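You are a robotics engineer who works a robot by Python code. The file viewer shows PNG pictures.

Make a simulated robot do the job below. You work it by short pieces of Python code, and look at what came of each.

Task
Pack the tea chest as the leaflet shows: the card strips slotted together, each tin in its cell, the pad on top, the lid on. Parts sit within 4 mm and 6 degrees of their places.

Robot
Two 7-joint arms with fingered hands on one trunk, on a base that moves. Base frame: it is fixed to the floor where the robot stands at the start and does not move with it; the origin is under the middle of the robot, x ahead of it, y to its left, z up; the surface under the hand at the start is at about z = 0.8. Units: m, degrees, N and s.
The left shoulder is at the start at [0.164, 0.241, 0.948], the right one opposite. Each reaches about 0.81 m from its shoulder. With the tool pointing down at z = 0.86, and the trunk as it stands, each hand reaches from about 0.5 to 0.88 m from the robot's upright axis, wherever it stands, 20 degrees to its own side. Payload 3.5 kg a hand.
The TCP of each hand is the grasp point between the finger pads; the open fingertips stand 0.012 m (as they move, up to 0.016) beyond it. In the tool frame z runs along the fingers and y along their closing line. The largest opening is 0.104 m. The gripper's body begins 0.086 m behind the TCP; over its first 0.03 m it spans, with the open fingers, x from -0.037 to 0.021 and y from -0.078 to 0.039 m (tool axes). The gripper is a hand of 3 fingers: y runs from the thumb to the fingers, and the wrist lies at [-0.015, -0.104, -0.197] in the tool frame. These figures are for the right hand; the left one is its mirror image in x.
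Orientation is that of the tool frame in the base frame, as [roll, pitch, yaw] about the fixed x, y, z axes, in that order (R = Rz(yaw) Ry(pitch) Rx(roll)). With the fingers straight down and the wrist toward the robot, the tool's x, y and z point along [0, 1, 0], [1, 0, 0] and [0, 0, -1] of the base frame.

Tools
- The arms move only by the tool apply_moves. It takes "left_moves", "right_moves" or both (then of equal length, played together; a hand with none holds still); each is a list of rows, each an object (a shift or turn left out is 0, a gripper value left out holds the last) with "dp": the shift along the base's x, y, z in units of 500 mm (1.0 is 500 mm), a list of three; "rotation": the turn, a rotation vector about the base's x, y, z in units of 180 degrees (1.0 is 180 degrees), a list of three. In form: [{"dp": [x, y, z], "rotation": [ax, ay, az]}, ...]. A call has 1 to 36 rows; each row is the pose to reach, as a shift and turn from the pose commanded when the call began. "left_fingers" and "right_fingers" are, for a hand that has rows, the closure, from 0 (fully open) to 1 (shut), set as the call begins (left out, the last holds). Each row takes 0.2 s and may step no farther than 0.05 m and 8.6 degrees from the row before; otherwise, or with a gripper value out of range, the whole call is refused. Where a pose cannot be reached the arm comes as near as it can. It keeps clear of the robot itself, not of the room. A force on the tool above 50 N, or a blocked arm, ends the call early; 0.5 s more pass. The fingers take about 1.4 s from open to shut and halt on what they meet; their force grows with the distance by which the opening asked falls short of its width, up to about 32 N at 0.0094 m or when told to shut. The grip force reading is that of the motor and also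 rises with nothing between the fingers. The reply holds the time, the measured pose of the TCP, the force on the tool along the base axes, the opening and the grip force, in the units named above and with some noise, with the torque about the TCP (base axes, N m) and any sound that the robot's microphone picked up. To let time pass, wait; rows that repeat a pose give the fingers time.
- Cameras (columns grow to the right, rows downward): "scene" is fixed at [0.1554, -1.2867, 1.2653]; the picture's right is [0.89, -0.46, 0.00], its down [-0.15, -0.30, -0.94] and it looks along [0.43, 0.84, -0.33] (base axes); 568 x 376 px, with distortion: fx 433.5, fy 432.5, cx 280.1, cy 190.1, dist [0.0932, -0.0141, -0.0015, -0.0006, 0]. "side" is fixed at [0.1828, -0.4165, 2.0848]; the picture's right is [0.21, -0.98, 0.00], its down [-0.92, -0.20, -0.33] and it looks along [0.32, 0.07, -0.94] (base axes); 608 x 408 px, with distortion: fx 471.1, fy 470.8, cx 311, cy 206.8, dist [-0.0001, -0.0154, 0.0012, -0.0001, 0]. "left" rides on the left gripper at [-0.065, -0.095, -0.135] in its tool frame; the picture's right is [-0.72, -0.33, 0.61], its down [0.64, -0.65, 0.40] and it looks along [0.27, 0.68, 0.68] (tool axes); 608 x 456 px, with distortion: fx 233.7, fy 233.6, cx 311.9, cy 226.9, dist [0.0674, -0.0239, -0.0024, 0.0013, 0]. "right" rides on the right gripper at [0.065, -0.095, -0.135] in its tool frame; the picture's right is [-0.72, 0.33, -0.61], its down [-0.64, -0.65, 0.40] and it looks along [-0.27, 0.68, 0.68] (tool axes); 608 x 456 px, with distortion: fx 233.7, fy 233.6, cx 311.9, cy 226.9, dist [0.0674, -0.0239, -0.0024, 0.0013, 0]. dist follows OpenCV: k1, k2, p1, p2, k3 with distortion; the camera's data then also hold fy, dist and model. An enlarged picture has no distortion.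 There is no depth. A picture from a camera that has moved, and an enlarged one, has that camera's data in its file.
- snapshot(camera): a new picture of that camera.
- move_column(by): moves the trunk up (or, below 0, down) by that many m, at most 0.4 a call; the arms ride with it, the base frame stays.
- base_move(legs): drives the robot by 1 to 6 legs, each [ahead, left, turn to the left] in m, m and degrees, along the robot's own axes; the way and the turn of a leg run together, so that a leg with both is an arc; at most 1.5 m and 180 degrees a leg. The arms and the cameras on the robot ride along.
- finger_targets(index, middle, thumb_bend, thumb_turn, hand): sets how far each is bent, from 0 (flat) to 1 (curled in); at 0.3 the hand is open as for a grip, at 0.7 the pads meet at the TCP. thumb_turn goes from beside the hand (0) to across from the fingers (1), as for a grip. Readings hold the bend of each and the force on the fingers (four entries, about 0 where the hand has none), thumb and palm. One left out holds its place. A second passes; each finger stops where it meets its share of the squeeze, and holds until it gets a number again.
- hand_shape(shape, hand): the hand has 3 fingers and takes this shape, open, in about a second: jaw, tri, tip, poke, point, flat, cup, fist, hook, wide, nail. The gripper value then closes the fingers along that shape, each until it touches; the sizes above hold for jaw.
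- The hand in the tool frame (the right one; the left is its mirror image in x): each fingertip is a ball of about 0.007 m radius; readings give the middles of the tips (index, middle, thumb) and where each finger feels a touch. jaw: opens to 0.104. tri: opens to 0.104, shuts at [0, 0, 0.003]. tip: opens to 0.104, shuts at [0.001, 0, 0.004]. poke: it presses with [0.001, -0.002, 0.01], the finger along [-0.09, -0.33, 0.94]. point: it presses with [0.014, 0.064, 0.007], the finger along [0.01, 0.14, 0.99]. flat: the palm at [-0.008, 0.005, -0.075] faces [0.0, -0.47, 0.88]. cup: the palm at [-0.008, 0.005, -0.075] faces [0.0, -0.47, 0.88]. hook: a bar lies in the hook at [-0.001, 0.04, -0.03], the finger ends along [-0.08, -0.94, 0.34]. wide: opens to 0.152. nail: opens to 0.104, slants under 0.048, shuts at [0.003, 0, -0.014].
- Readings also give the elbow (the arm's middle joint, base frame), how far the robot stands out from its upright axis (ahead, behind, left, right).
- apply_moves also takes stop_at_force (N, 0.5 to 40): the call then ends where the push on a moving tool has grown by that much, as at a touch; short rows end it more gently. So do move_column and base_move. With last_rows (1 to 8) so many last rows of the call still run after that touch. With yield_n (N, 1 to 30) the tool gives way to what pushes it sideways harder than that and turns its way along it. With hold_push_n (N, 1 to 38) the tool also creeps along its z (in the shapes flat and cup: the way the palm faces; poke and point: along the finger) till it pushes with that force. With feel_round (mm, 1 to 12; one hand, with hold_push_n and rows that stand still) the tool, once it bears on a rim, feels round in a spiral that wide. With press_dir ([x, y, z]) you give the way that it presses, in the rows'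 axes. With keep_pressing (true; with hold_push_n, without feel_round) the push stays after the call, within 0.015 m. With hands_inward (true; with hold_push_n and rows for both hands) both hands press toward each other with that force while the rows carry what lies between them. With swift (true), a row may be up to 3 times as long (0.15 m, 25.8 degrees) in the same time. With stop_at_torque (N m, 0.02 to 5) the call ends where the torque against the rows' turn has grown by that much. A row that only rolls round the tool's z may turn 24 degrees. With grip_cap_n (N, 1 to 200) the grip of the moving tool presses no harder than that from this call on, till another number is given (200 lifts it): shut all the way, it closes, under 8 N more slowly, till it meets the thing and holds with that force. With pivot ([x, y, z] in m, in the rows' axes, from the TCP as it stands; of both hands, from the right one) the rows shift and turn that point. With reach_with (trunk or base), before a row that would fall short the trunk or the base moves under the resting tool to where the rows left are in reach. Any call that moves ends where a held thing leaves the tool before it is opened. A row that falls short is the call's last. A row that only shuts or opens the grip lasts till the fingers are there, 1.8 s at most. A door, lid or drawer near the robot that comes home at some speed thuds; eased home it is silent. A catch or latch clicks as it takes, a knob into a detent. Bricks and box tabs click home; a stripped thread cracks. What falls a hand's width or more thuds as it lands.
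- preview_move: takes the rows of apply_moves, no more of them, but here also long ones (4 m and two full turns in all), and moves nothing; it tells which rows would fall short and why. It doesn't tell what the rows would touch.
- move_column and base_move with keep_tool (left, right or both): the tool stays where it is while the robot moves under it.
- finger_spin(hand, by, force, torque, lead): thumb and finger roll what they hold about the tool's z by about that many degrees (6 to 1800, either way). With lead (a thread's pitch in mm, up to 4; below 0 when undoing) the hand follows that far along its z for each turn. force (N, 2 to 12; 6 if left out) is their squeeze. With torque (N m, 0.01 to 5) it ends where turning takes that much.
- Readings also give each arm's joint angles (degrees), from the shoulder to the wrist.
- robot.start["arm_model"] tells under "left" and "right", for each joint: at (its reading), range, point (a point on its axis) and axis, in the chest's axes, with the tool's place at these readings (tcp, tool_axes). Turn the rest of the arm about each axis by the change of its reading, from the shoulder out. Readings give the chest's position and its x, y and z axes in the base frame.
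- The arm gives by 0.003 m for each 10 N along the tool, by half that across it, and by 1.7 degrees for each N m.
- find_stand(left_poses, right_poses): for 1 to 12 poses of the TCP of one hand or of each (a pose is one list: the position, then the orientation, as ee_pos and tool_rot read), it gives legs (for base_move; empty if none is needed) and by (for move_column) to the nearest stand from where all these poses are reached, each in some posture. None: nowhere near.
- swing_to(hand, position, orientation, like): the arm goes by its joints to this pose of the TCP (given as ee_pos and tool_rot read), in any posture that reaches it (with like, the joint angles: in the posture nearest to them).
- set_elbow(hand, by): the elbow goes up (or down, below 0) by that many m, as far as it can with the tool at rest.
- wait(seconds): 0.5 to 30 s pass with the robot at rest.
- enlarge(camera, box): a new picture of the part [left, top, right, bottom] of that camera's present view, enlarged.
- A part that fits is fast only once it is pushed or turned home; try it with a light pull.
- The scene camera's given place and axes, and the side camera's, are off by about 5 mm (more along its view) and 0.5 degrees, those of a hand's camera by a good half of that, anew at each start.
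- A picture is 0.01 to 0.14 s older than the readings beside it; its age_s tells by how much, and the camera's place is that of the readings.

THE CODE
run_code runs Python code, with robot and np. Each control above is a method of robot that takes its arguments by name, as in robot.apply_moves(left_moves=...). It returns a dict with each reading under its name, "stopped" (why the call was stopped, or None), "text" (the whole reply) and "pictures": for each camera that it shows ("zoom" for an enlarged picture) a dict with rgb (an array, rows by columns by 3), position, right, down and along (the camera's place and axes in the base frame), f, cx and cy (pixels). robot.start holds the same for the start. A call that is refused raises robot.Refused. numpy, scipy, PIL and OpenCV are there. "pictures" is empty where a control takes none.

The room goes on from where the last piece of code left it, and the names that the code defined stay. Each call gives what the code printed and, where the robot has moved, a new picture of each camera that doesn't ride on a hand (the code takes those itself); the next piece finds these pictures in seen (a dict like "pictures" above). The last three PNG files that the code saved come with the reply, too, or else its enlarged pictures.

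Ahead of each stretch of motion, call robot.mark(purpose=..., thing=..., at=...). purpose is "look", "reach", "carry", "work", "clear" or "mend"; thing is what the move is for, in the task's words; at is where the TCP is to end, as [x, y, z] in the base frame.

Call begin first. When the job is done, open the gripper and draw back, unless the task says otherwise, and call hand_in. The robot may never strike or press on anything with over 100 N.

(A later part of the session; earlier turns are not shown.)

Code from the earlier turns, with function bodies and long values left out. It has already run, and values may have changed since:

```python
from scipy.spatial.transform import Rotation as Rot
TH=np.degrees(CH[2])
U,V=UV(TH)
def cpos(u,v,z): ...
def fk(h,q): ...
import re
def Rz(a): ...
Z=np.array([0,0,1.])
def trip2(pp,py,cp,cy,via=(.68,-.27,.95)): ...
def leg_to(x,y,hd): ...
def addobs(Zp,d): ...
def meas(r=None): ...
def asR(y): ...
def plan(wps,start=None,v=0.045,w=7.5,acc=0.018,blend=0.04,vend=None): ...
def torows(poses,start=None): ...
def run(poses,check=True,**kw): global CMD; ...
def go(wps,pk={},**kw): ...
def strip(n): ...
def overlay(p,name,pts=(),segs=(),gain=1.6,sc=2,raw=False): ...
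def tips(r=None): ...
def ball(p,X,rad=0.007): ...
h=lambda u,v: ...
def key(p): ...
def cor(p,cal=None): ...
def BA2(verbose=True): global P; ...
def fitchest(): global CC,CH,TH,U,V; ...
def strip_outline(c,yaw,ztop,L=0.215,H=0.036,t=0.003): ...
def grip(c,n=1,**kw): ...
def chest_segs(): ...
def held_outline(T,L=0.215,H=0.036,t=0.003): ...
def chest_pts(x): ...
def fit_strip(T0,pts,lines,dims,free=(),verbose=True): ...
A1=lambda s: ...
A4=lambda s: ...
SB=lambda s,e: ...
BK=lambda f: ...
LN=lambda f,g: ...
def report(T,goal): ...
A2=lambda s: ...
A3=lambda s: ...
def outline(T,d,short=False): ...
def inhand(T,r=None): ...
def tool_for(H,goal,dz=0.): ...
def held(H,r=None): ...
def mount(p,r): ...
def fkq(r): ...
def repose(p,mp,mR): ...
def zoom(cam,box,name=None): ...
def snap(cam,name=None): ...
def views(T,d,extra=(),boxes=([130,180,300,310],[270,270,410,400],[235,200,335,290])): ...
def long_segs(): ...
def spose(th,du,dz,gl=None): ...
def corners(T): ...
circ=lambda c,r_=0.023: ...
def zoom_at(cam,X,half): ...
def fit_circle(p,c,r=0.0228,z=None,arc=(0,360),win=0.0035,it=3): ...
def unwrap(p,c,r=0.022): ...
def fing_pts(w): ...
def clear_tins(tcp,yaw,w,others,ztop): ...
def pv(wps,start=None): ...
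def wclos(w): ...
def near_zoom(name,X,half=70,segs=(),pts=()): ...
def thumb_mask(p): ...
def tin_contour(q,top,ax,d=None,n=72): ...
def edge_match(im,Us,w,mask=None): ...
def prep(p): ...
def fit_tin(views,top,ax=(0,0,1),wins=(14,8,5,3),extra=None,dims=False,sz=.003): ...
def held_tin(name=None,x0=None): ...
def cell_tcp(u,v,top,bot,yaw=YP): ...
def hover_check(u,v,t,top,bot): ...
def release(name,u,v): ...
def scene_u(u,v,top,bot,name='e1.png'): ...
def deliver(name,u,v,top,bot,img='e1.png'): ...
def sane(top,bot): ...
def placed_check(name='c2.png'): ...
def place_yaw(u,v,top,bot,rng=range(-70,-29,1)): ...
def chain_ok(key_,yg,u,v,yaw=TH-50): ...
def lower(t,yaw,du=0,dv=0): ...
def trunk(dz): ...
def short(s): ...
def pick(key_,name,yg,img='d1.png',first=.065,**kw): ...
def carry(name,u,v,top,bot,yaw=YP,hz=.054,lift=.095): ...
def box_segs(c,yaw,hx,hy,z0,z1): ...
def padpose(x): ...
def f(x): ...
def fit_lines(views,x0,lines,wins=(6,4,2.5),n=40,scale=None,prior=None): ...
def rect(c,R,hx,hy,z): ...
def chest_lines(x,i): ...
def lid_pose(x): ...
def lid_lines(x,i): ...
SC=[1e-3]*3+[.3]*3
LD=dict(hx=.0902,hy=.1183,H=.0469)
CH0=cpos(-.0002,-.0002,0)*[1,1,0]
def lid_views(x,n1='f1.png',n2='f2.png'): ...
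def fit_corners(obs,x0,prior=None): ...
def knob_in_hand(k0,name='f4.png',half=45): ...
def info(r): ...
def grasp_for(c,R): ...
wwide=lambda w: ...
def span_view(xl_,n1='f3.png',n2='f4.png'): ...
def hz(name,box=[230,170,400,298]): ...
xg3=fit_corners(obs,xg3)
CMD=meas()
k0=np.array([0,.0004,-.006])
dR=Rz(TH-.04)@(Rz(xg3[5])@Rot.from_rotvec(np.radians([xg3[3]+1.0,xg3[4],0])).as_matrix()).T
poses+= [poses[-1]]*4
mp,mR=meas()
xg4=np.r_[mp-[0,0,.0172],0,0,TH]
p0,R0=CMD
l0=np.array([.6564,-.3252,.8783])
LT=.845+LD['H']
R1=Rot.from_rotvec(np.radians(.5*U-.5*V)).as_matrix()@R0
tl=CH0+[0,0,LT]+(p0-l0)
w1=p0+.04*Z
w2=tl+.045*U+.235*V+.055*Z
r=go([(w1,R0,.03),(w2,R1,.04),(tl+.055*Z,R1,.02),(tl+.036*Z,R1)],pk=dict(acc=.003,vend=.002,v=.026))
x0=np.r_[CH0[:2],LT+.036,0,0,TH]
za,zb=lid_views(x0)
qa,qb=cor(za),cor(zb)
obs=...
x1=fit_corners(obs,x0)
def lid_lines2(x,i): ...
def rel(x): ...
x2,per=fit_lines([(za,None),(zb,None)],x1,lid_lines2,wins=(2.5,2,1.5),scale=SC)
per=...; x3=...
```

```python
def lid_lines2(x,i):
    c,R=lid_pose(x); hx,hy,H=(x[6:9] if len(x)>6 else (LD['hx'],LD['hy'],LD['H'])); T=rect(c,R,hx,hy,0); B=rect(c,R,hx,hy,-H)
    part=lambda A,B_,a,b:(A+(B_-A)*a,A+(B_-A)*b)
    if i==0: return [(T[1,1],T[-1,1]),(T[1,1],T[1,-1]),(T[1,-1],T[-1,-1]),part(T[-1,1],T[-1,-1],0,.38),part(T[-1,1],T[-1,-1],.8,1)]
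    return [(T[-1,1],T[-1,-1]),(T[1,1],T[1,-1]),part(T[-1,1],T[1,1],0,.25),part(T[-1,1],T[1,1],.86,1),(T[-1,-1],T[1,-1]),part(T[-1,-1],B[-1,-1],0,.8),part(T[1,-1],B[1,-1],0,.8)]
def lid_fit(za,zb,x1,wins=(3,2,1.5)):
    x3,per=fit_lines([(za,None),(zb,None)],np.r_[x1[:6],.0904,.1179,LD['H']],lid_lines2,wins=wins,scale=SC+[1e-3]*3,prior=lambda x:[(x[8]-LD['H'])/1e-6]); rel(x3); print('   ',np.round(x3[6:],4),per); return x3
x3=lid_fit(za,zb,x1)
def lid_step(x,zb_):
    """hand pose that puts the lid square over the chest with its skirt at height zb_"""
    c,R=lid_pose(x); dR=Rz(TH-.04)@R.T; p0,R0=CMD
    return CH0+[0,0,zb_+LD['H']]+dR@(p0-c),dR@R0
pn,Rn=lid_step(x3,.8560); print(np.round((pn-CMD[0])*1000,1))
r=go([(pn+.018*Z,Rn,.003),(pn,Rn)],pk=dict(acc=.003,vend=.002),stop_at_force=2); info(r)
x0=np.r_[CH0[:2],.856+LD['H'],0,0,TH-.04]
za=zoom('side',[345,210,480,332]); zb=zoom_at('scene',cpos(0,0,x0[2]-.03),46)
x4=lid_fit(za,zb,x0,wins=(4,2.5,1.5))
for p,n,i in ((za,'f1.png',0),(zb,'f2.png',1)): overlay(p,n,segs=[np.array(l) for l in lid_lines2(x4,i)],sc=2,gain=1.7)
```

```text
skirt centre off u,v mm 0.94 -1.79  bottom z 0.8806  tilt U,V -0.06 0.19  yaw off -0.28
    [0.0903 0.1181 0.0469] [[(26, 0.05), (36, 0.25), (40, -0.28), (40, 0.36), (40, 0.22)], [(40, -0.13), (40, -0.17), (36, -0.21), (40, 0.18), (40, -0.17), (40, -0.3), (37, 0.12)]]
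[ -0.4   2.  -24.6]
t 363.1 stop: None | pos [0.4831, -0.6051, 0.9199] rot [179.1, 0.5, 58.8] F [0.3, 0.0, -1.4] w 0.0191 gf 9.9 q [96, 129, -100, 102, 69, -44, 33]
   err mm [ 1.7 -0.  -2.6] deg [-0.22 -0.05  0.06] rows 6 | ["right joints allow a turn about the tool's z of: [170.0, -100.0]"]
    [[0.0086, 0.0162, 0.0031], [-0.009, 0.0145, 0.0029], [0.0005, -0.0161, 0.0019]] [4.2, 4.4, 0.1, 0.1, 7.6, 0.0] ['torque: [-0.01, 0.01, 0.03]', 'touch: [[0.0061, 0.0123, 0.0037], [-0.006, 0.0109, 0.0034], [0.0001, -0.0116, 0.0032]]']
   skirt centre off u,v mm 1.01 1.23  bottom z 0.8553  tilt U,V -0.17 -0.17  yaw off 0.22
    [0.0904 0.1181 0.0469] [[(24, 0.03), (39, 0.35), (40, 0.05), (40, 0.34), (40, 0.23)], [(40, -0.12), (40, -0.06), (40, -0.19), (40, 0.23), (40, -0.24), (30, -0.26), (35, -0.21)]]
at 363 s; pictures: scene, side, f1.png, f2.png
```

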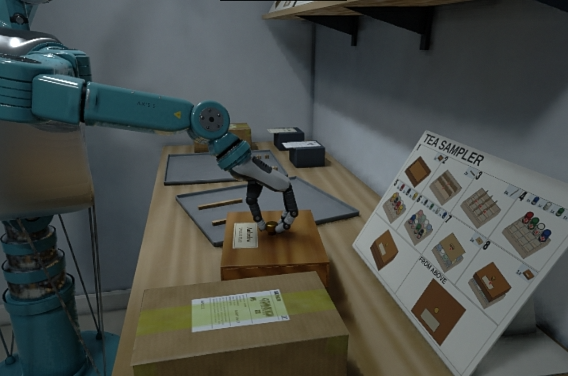

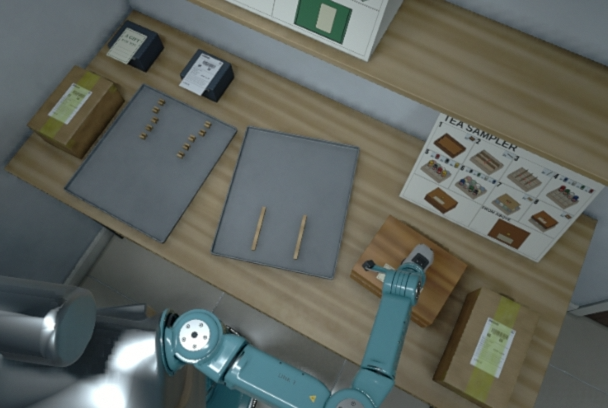

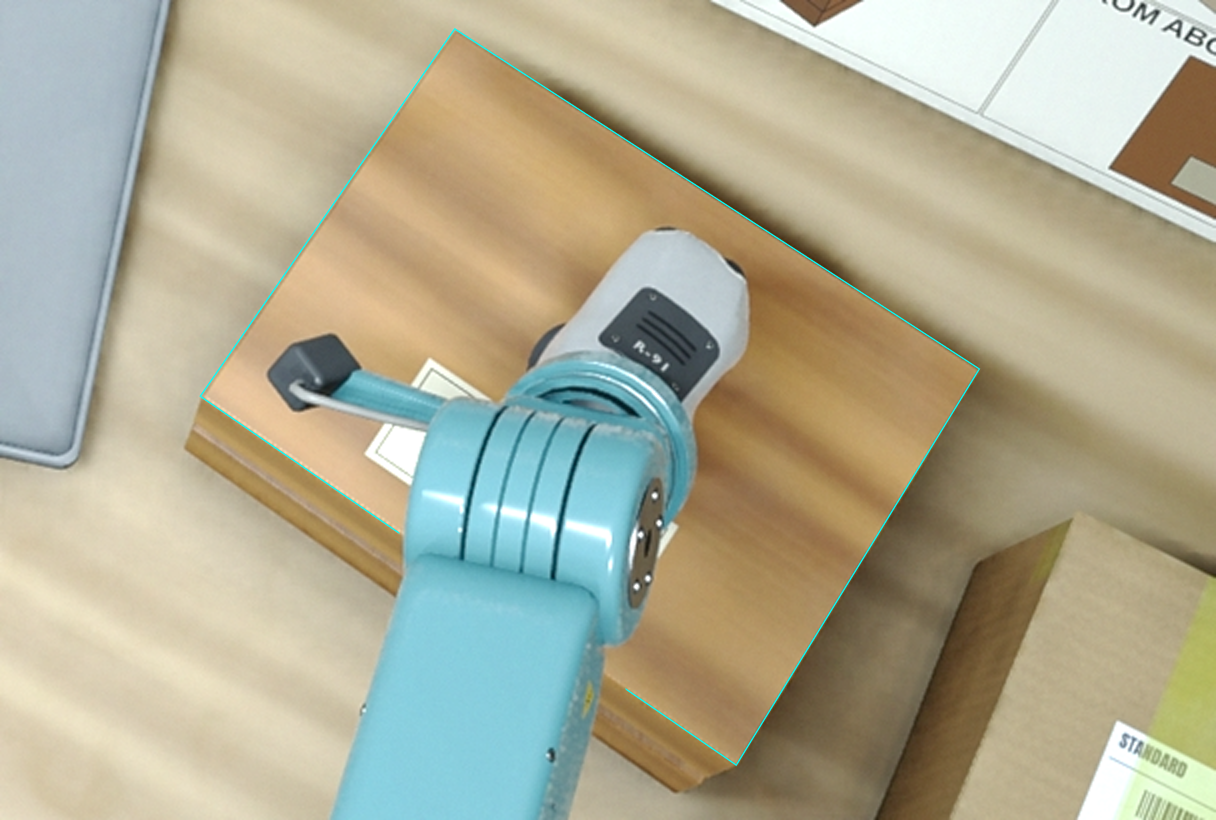

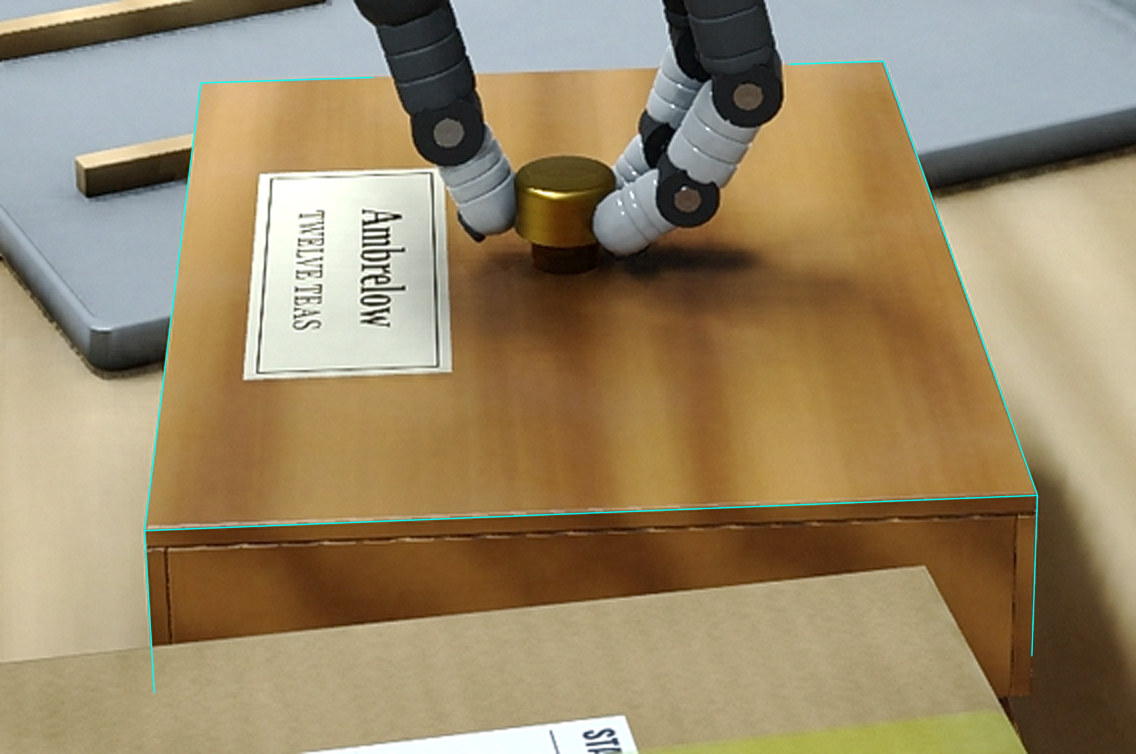

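```python
pn,Rn=lid_step(x4,.8553); p0,R0=CMD; pn=p0+(pn-p0)*.85; Rn=Rot.from_rotvec(Rot.from_matrix(Rn@R0.T).as_rotvec()*.7).as_matrix()@R0
poses=[(pn-z*Z,Rn) for z in (.0005,.002,.004,.006,.008,.010,.0115,.013)]
r=run(poses,stop_at_force=4); info(r)
x0=np.r_[CH0[:2],.845+LD['H'],0,0,TH-.04]
za=zoom('side',[345,210,480,332]); zb=zoom_at('scene',cpos(0,0,x0[2]-.03),46)
x5=lid_fit(za,zb,x0,wins=(6,3,1.5))
for p,n,i in ((za,'f1.png',0),(zb,'f2.png',1)): overlay(p,n,segs=[np.array(l) for l in lid_lines2(x5,i)],sc=2,gain=1.7)
```

```text
t 365.4 stop: stopped in row 8 (right hand): the force on the tool changed by as much as was asked; the commanded pose now lies on the row's line, as far along as the tool got | pos [0.4801, -0.6068, 0.9118] rot [179.5, 0.1, 58.5] F [0.5, -0.4, -1.3] w 0.0192 gf 10.3 q [97, 129, -102, 101, 68, -43, 33]
   err mm [-0.2 -0.9  2.3] deg [ 0.17  0.02 -0.08] rows 8 | ["right joints allow a turn about the tool's z of: [170.0, -100.0]", "stopped in row 8 (right hand): the force on the tool changed by as much as was asked; the commanded pose now lies on the row's line, as far along as the tool got"]
    [[0.0086, 0.0162, 0.0031], [-0.009, 0.0145, 0.0029], [0.0005, -0.0161, 0.0019]] [4.5, 4.7, 0.1, 0.0, 8.1, 0.0] ['torque: [0.02, -0.02, 0.01]', 'touch: [[0.0059, 0.0123, 0.0038], [-0.0053, 0.0115, 0.0039], [-0.0001, -0.0107, 0.0031]]']
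   skirt centre off u,v mm -0.72 -0.19  bottom z 0.8460  tilt U,V 0.07 0.12  yaw off -0.04
    [0.0904 0.1181 0.0469] [[(25, -0.18), (39, 0.26), (40, -0.19), (40, -0.08), (40, 0.21)], [(40, -0.02), (39, -0.07), (40, -0.3), (40, 0.27), (40, -0.15), (19, -0.3), (34, 0.16)]]
at 365 s; pictures: scene, side, f1.png, f2.png
```

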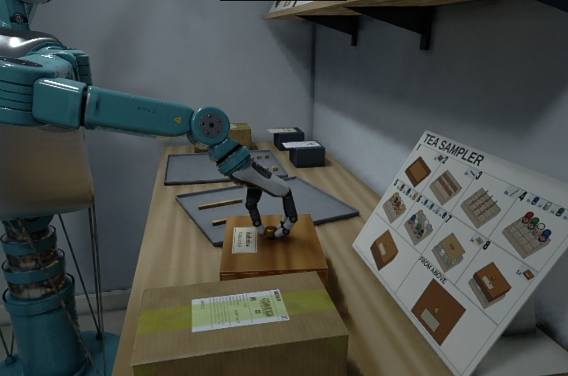

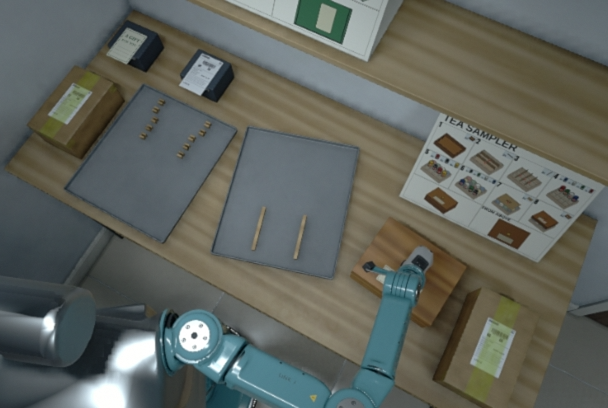

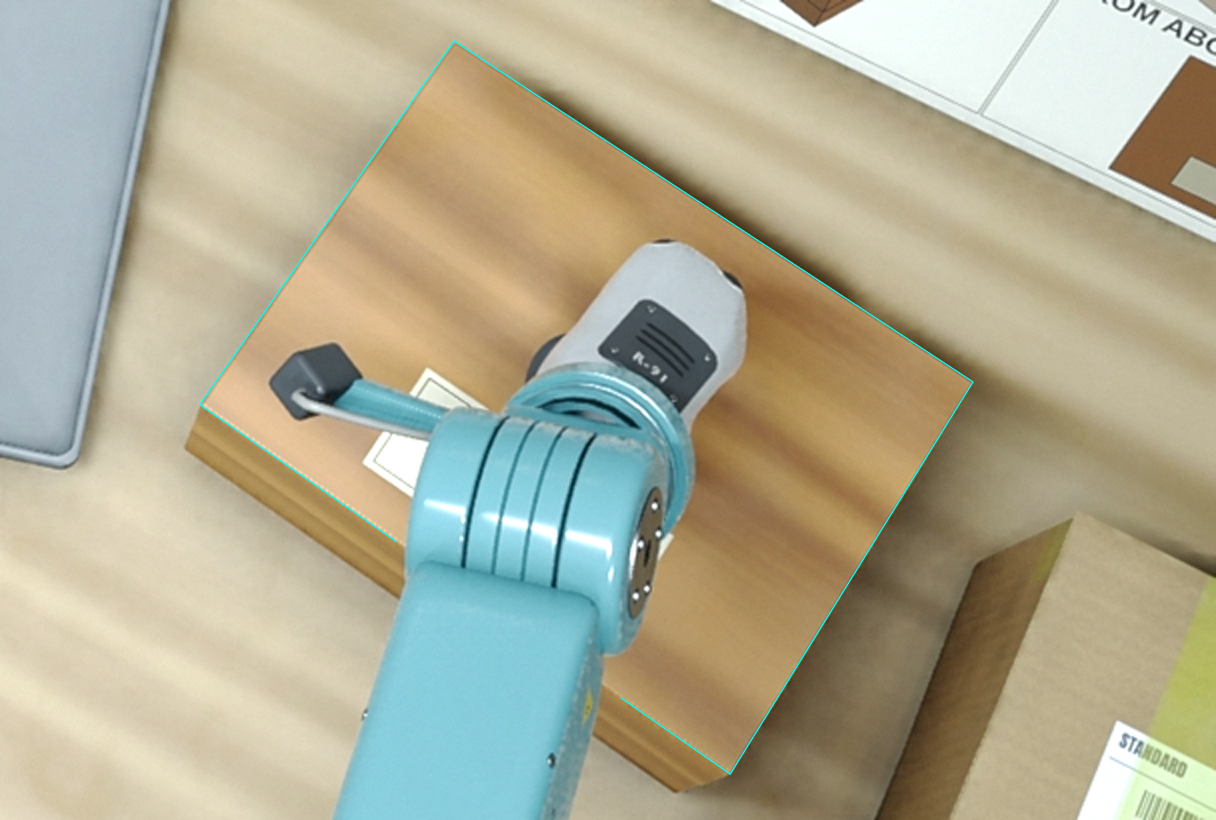

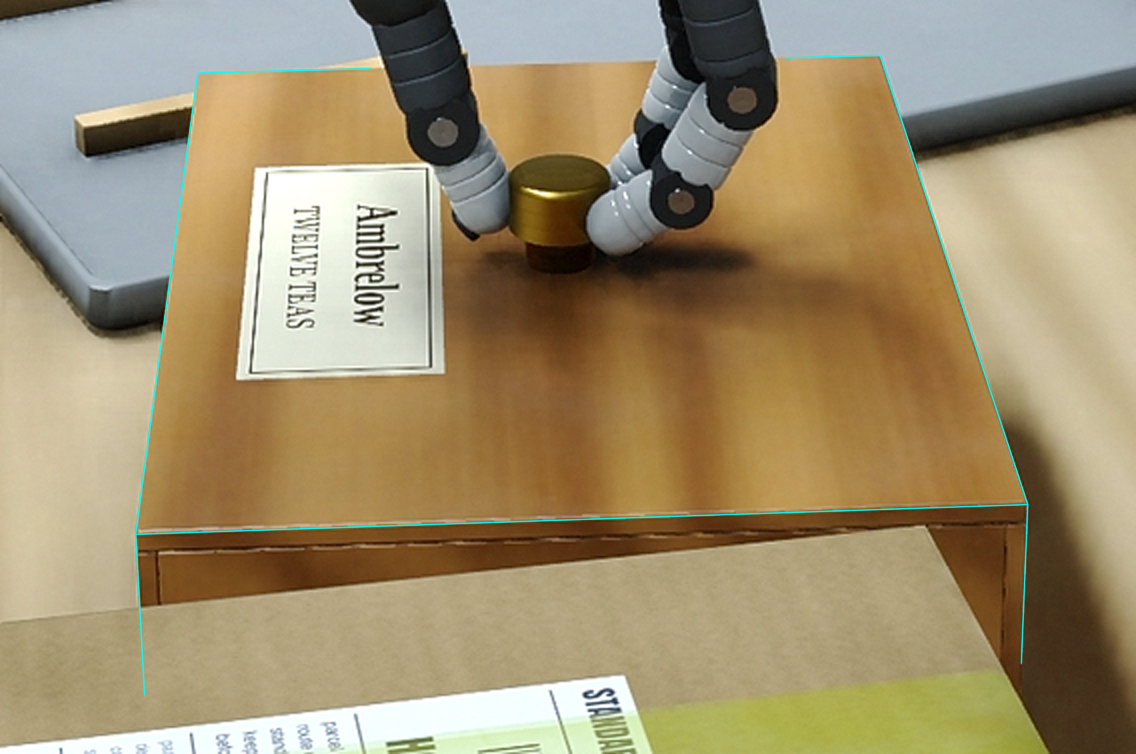

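```python
p0,R0=CMD
robot.mark(purpose='work',thing='lid',at=[float(x) for x in p0-.002*Z])
r=run([(p0-z*Z,R0) for z in (.002,.004,.006,.008,.010)],stop_at_force=16); info(r)
za=zoom('side',[345,210,480,332]); zb=zoom_at('scene',cpos(0,0,x0[2]-.03),46)
x6=lid_fit(za,zb,x5,wins=(4,2.5,1.5))
overlay(zb,'f2.png',segs=[np.array(l) for l in lid_lines2(x6,1)],sc=2,gain=1.7)
zs=zoom_at('side',cpos(-.09,.07,.845),14); overlay(zs,'f1.png',sc=1.5,gain=2)
print([l for l in r['text'].split('\n') if re.search('sound|click|thud|heard',l)])
```

```text
t 366.7 stop: None | pos [0.4807, -0.6059, 0.9058] rot [179.2, 0.0, 58.5] F [-1.6, -0.2, 11.3] w 0.0196 gf 10.0 q [98, 128, -104, 101, 68, -42, 34]
   err mm [0.6 0.9 4. ] deg [-0.07 -0.31  0.  ] rows 5 | ["right joints allow a turn about the tool's z of: [170.0, -100.0]"]
    [[0.0092, 0.0151, 0.0032], [-0.009, 0.0145, 0.0029], [0.0005, -0.0161, 0.0019]] [5.0, 6.4, 0.1, 0.1, 14.2, 0.0] ['torque: [0.05, 0.06, 0.0]', 'touch: [[0.0059, 0.0112, 0.0028], [-0.0058, 0.0116, 0.0031], [0.0005, -0.0137, 0.0053]]']
   skirt centre off u,v mm -0.79 -0.13  bottom z 0.8460  tilt U,V 0.06 0.14  yaw off -0.01
    [0.0904 0.1182 0.0469] [[(26, 0.03), (40, 0.21), (40, -0.15), (40, 0.12), (40, 0.23)], [(40, -0.11), (39, -0.24), (40, -0.25), (40, 0.26), (40, -0.26), (19, -0.29), (33, 0.34)]]
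[]
at 367 s; pictures: scene, side, f2.png, f1.png
```

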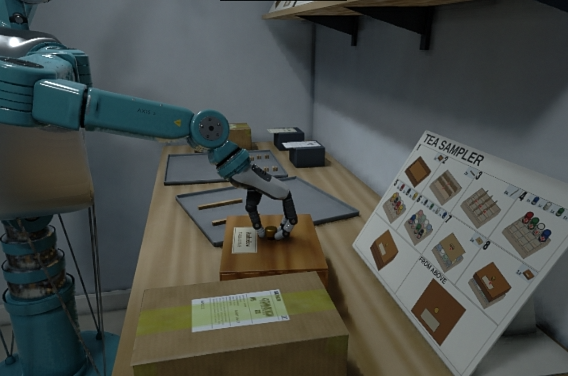

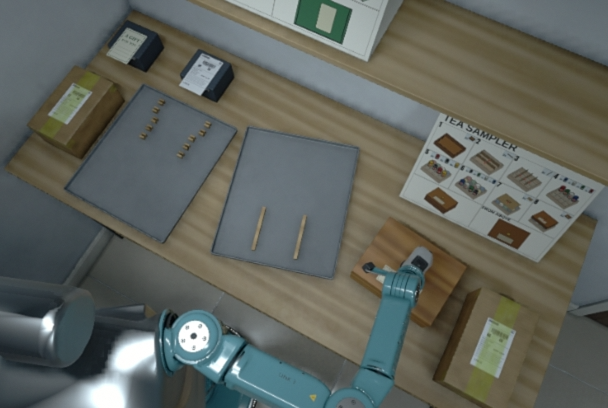

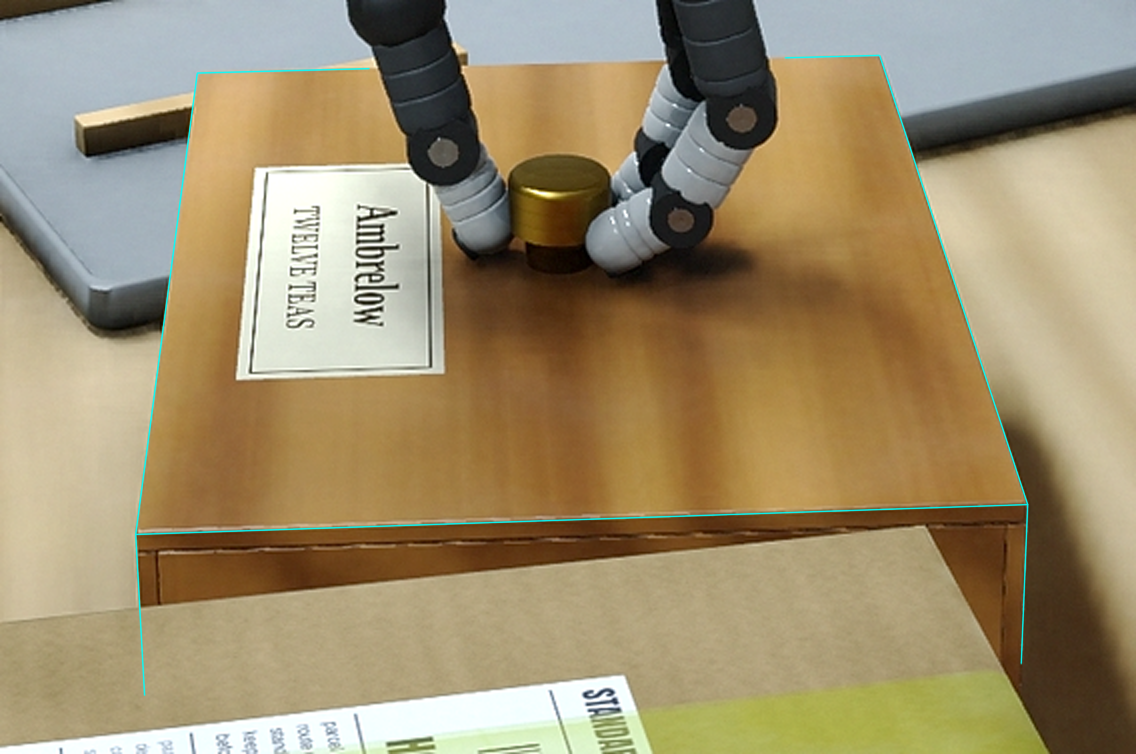

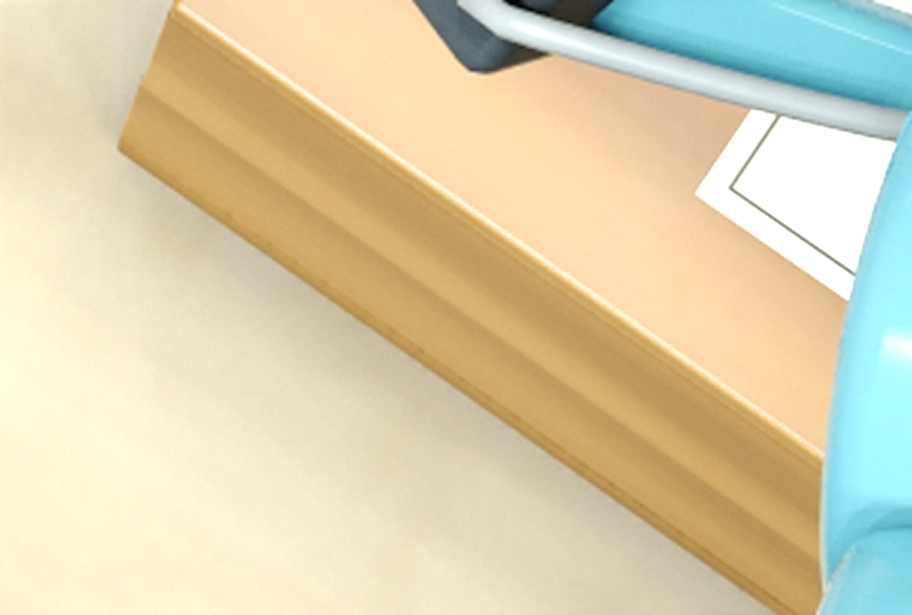

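```python
p0,R0=CMD
r=run([(p0-z*Z,R0) for z in (.0015,.003,.0045,.0055)],stop_at_force=15); info(r)
za=zoom('side',[345,210,480,332]); zb=zoom_at('scene',cpos(0,0,x0[2]-.03),46)
x7=lid_fit(za,zb,x6,wins=(4,2.5,1.5))
overlay(zb,'f2.png',segs=[np.array(l) for l in lid_lines2(x7,1)],sc=2,gain=1.7)
print([l for l in r['text'].split('\n') if re.search('sound|click|thud|heard',l)])
```

```text
t 367.8 stop: None | pos [0.4806, -0.6057, 0.9055] rot [179.2, -0.1, 58.5] F [-3.2, -0.6, 20.3] w 0.0201 gf 9.9 q [98, 128, -104, 100, 68, -42, 33]
   err mm [0.5 1.1 9.2] deg [ 0.01 -0.36  0.  ] rows 4 | ["right joints allow a turn about the tool's z of: [170.0, -100.0]"]
    [[0.0092, 0.0151, 0.0032], [-0.009, 0.0145, 0.0029], [0.0005, -0.0161, 0.0019]] [5.0, 7.2, 0.0, 0.0, 22.6, 0.0] ['torque: [0.16, 0.16, 0.03]', 'touch: [[0.0061, 0.0113, 0.003], [-0.0061, 0.0109, 0.0034], [0.002, -0.0154, 0.0067]]']
   skirt centre off u,v mm -0.72 -0.11  bottom z 0.8460  tilt U,V 0.08 0.14  yaw off -0.03
    [0.0904 0.1181 0.0469] [[(27, 0.13), (40, 0.28), (40, -0.07), (40, -0.05), (40, 0.31)], [(40, 0.0), (39, -0.11), (40, -0.15), (40, 0.29), (40, -0.22), (19, -0.12), (37, 0.25)]]
[]
at 368 s; pictures: scene, side, f2.png
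```

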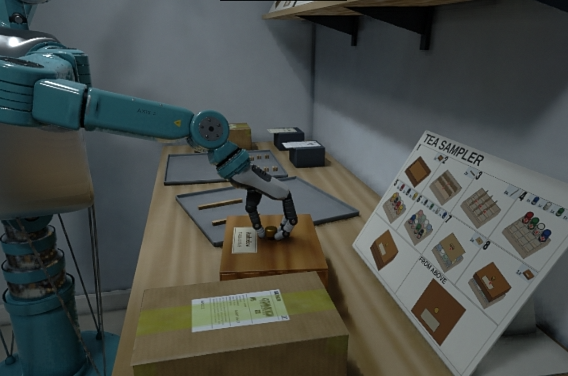

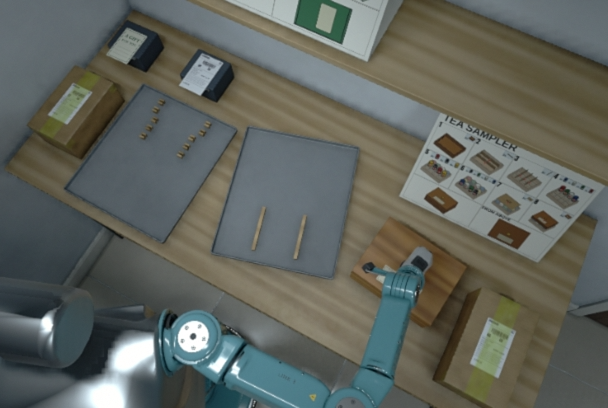

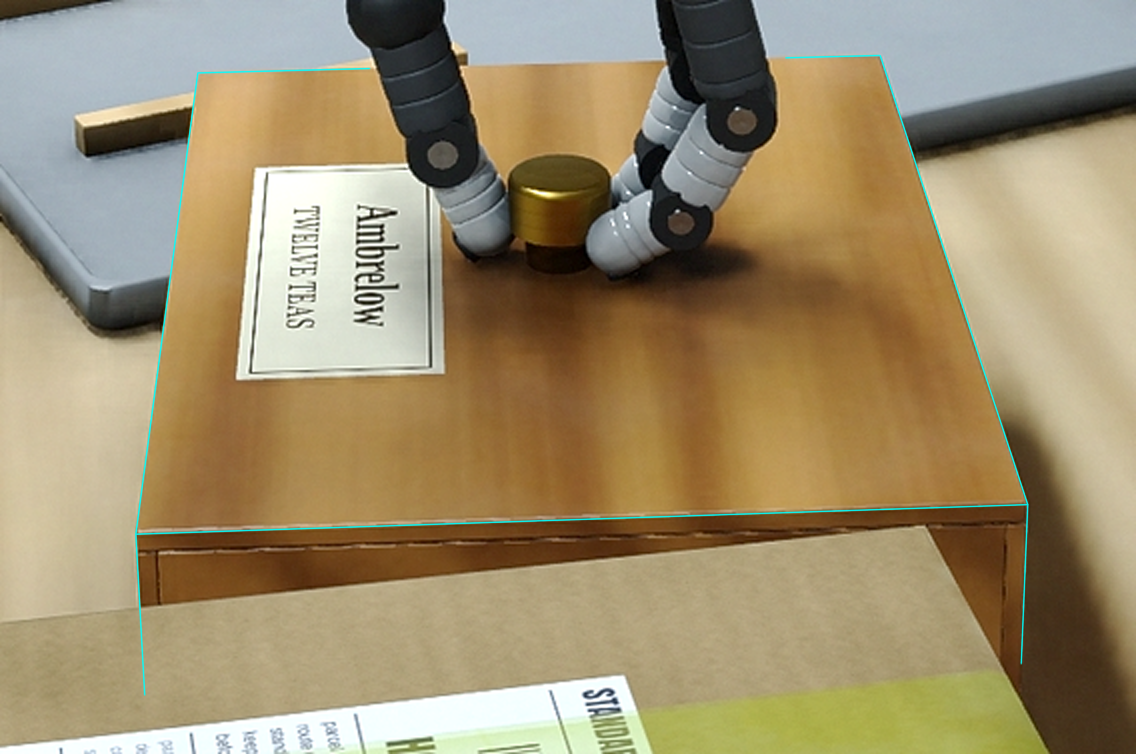

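```python
p0,R0=CMD; pe=cpos(-.13,-.01,1.0)
robot.mark(purpose='clear',thing='lid',at=[float(x) for x in pe])
poses=[(p0+z*Z,R0) for z in (.004,.008,.010)]
poses+=plan([(p0+.075*Z,R0,.03),(pe,R0)],start=poses[-1],acc=.008)
r=run(poses,right_fingers=0.3); info(r)
za=zoom('side',[345,210,480,332]); zb=zoom_at('scene',cpos(0,0,x0[2]-.03),46)
x8=lid_fit(za,zb,x7,wins=(4,2.5,1.5))
overlay(za,'f1.png',segs=[np.array(l) for l in lid_lines2(x8,0)],sc=2,gain=1.5)
ph=snap('right'); overlay(ph,'f4.png',sc=2,gain=1.3)
zf=near_zoom('f3.png',cpos(-.09,.06,.846),half=55,pts=[cpos(-.0904,v,.8454) for v in (.118,.06,0)])
```

```text
t 371.6 stop: None | pos [0.3593, -0.5643, 1.0001] rot [179.6, -0.1, 58.5] F [0.2, 0.3, 0.0] w 0.0686 gf 0.1 q [165, 147, -80, 122, 49, -115, -5]
   err mm [ 0.8 -1.   0.1] deg [ 0.22 -0.02 -0.  ] rows 13 | ["right joints allow a turn about the tool's z of: [0.0, -190.0]"]
    [[0.009, 0.043, 0.0042], [-0.0085, 0.0426, 0.0042], [-0.0004, -0.0434, 0.002]] [0.0, 0.1, 0.1, 0.0, 0.0, 0.2] ['torque: [0.04, 0.0, -0.03]']
   skirt centre off u,v mm -0.80 -0.10  bottom z 0.8460  tilt U,V 0.06 0.15  yaw off -0.00
    [0.0904 0.1182 0.0469] [[(25, 0.11), (38, 0.17), (40, -0.1), (40, 0.11), (40, 0.25)], [(40, -0.12), (39, -0.22), (40, -0.3), (40, 0.22), (40, -0.13), (19, -0.22), (34, 0.28)]]
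at 372 s; pictures: scene, side, f1.png, f4.png, f3.png
```

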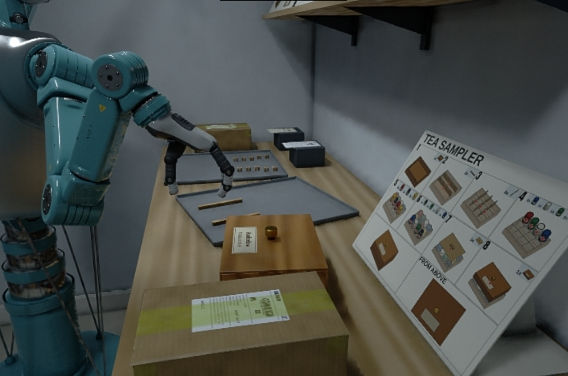

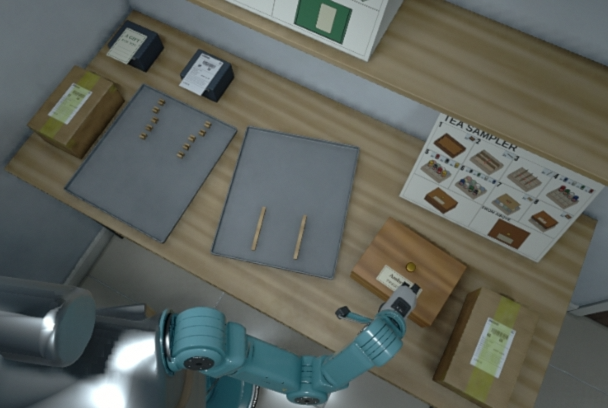

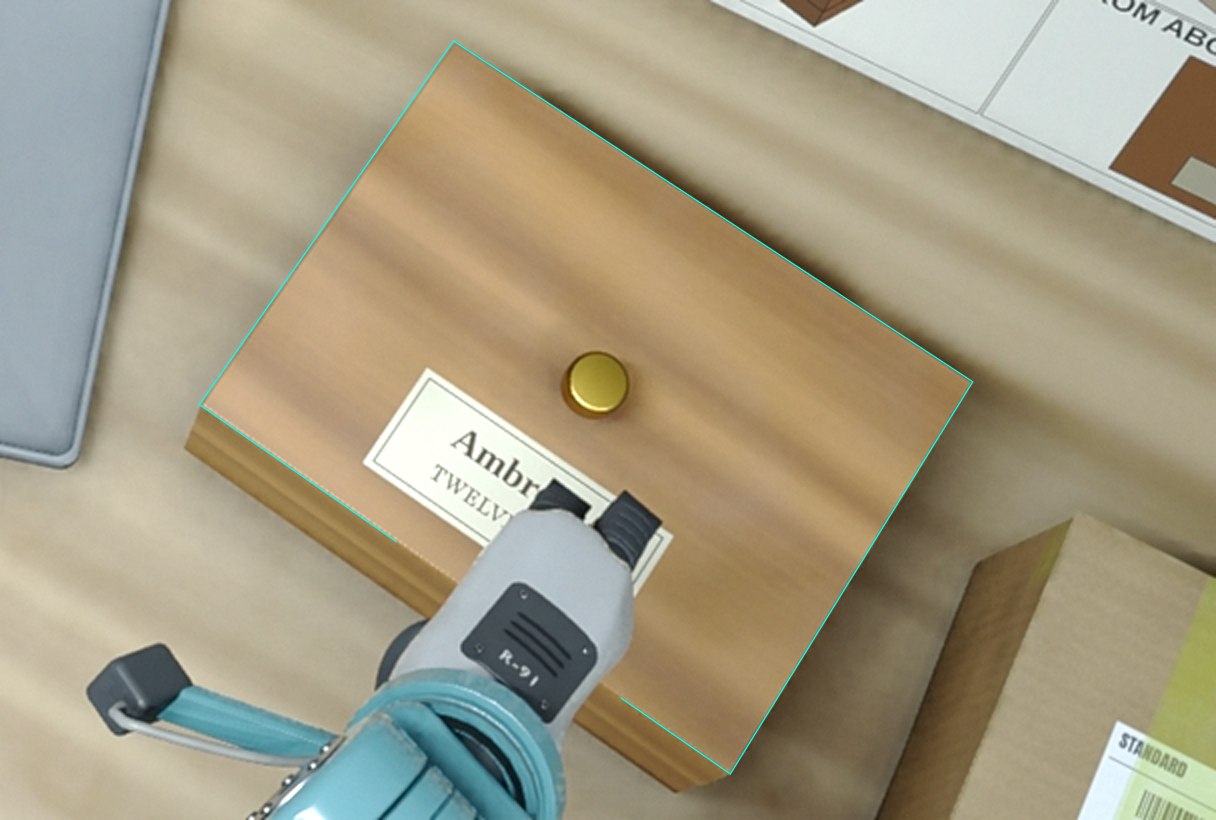

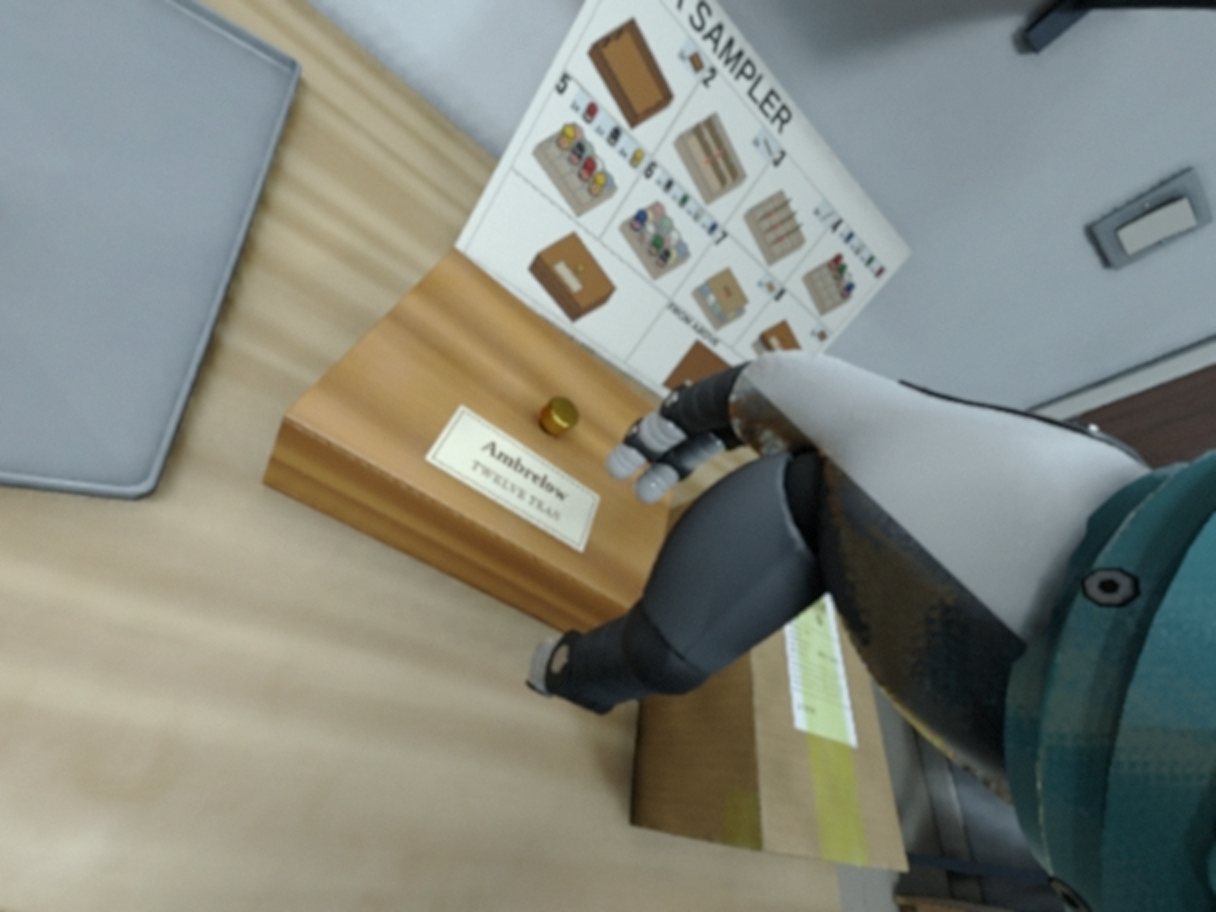

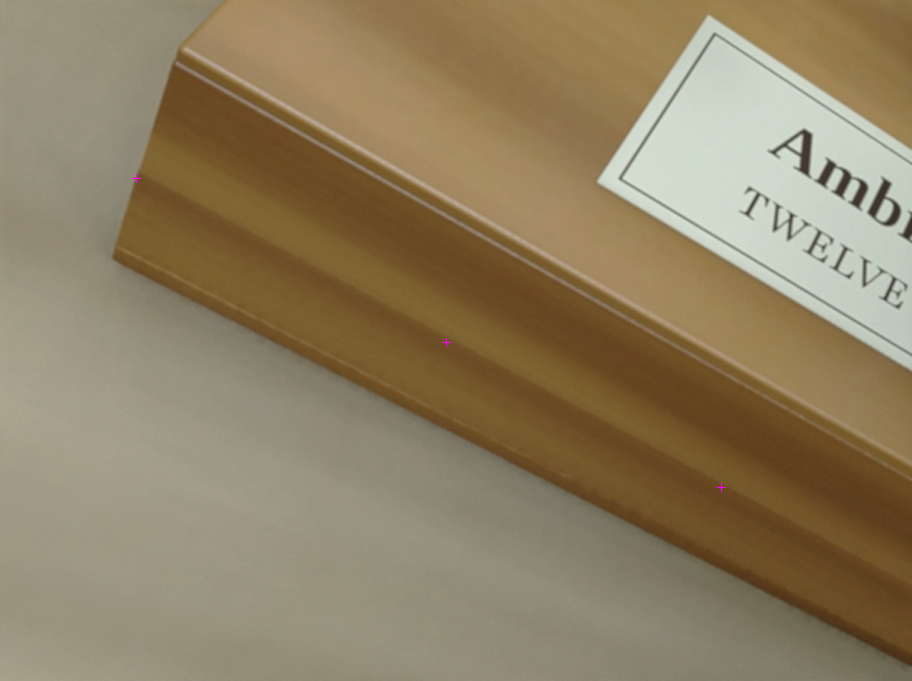

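Request:
hand_in()

```text
Handed in.
```

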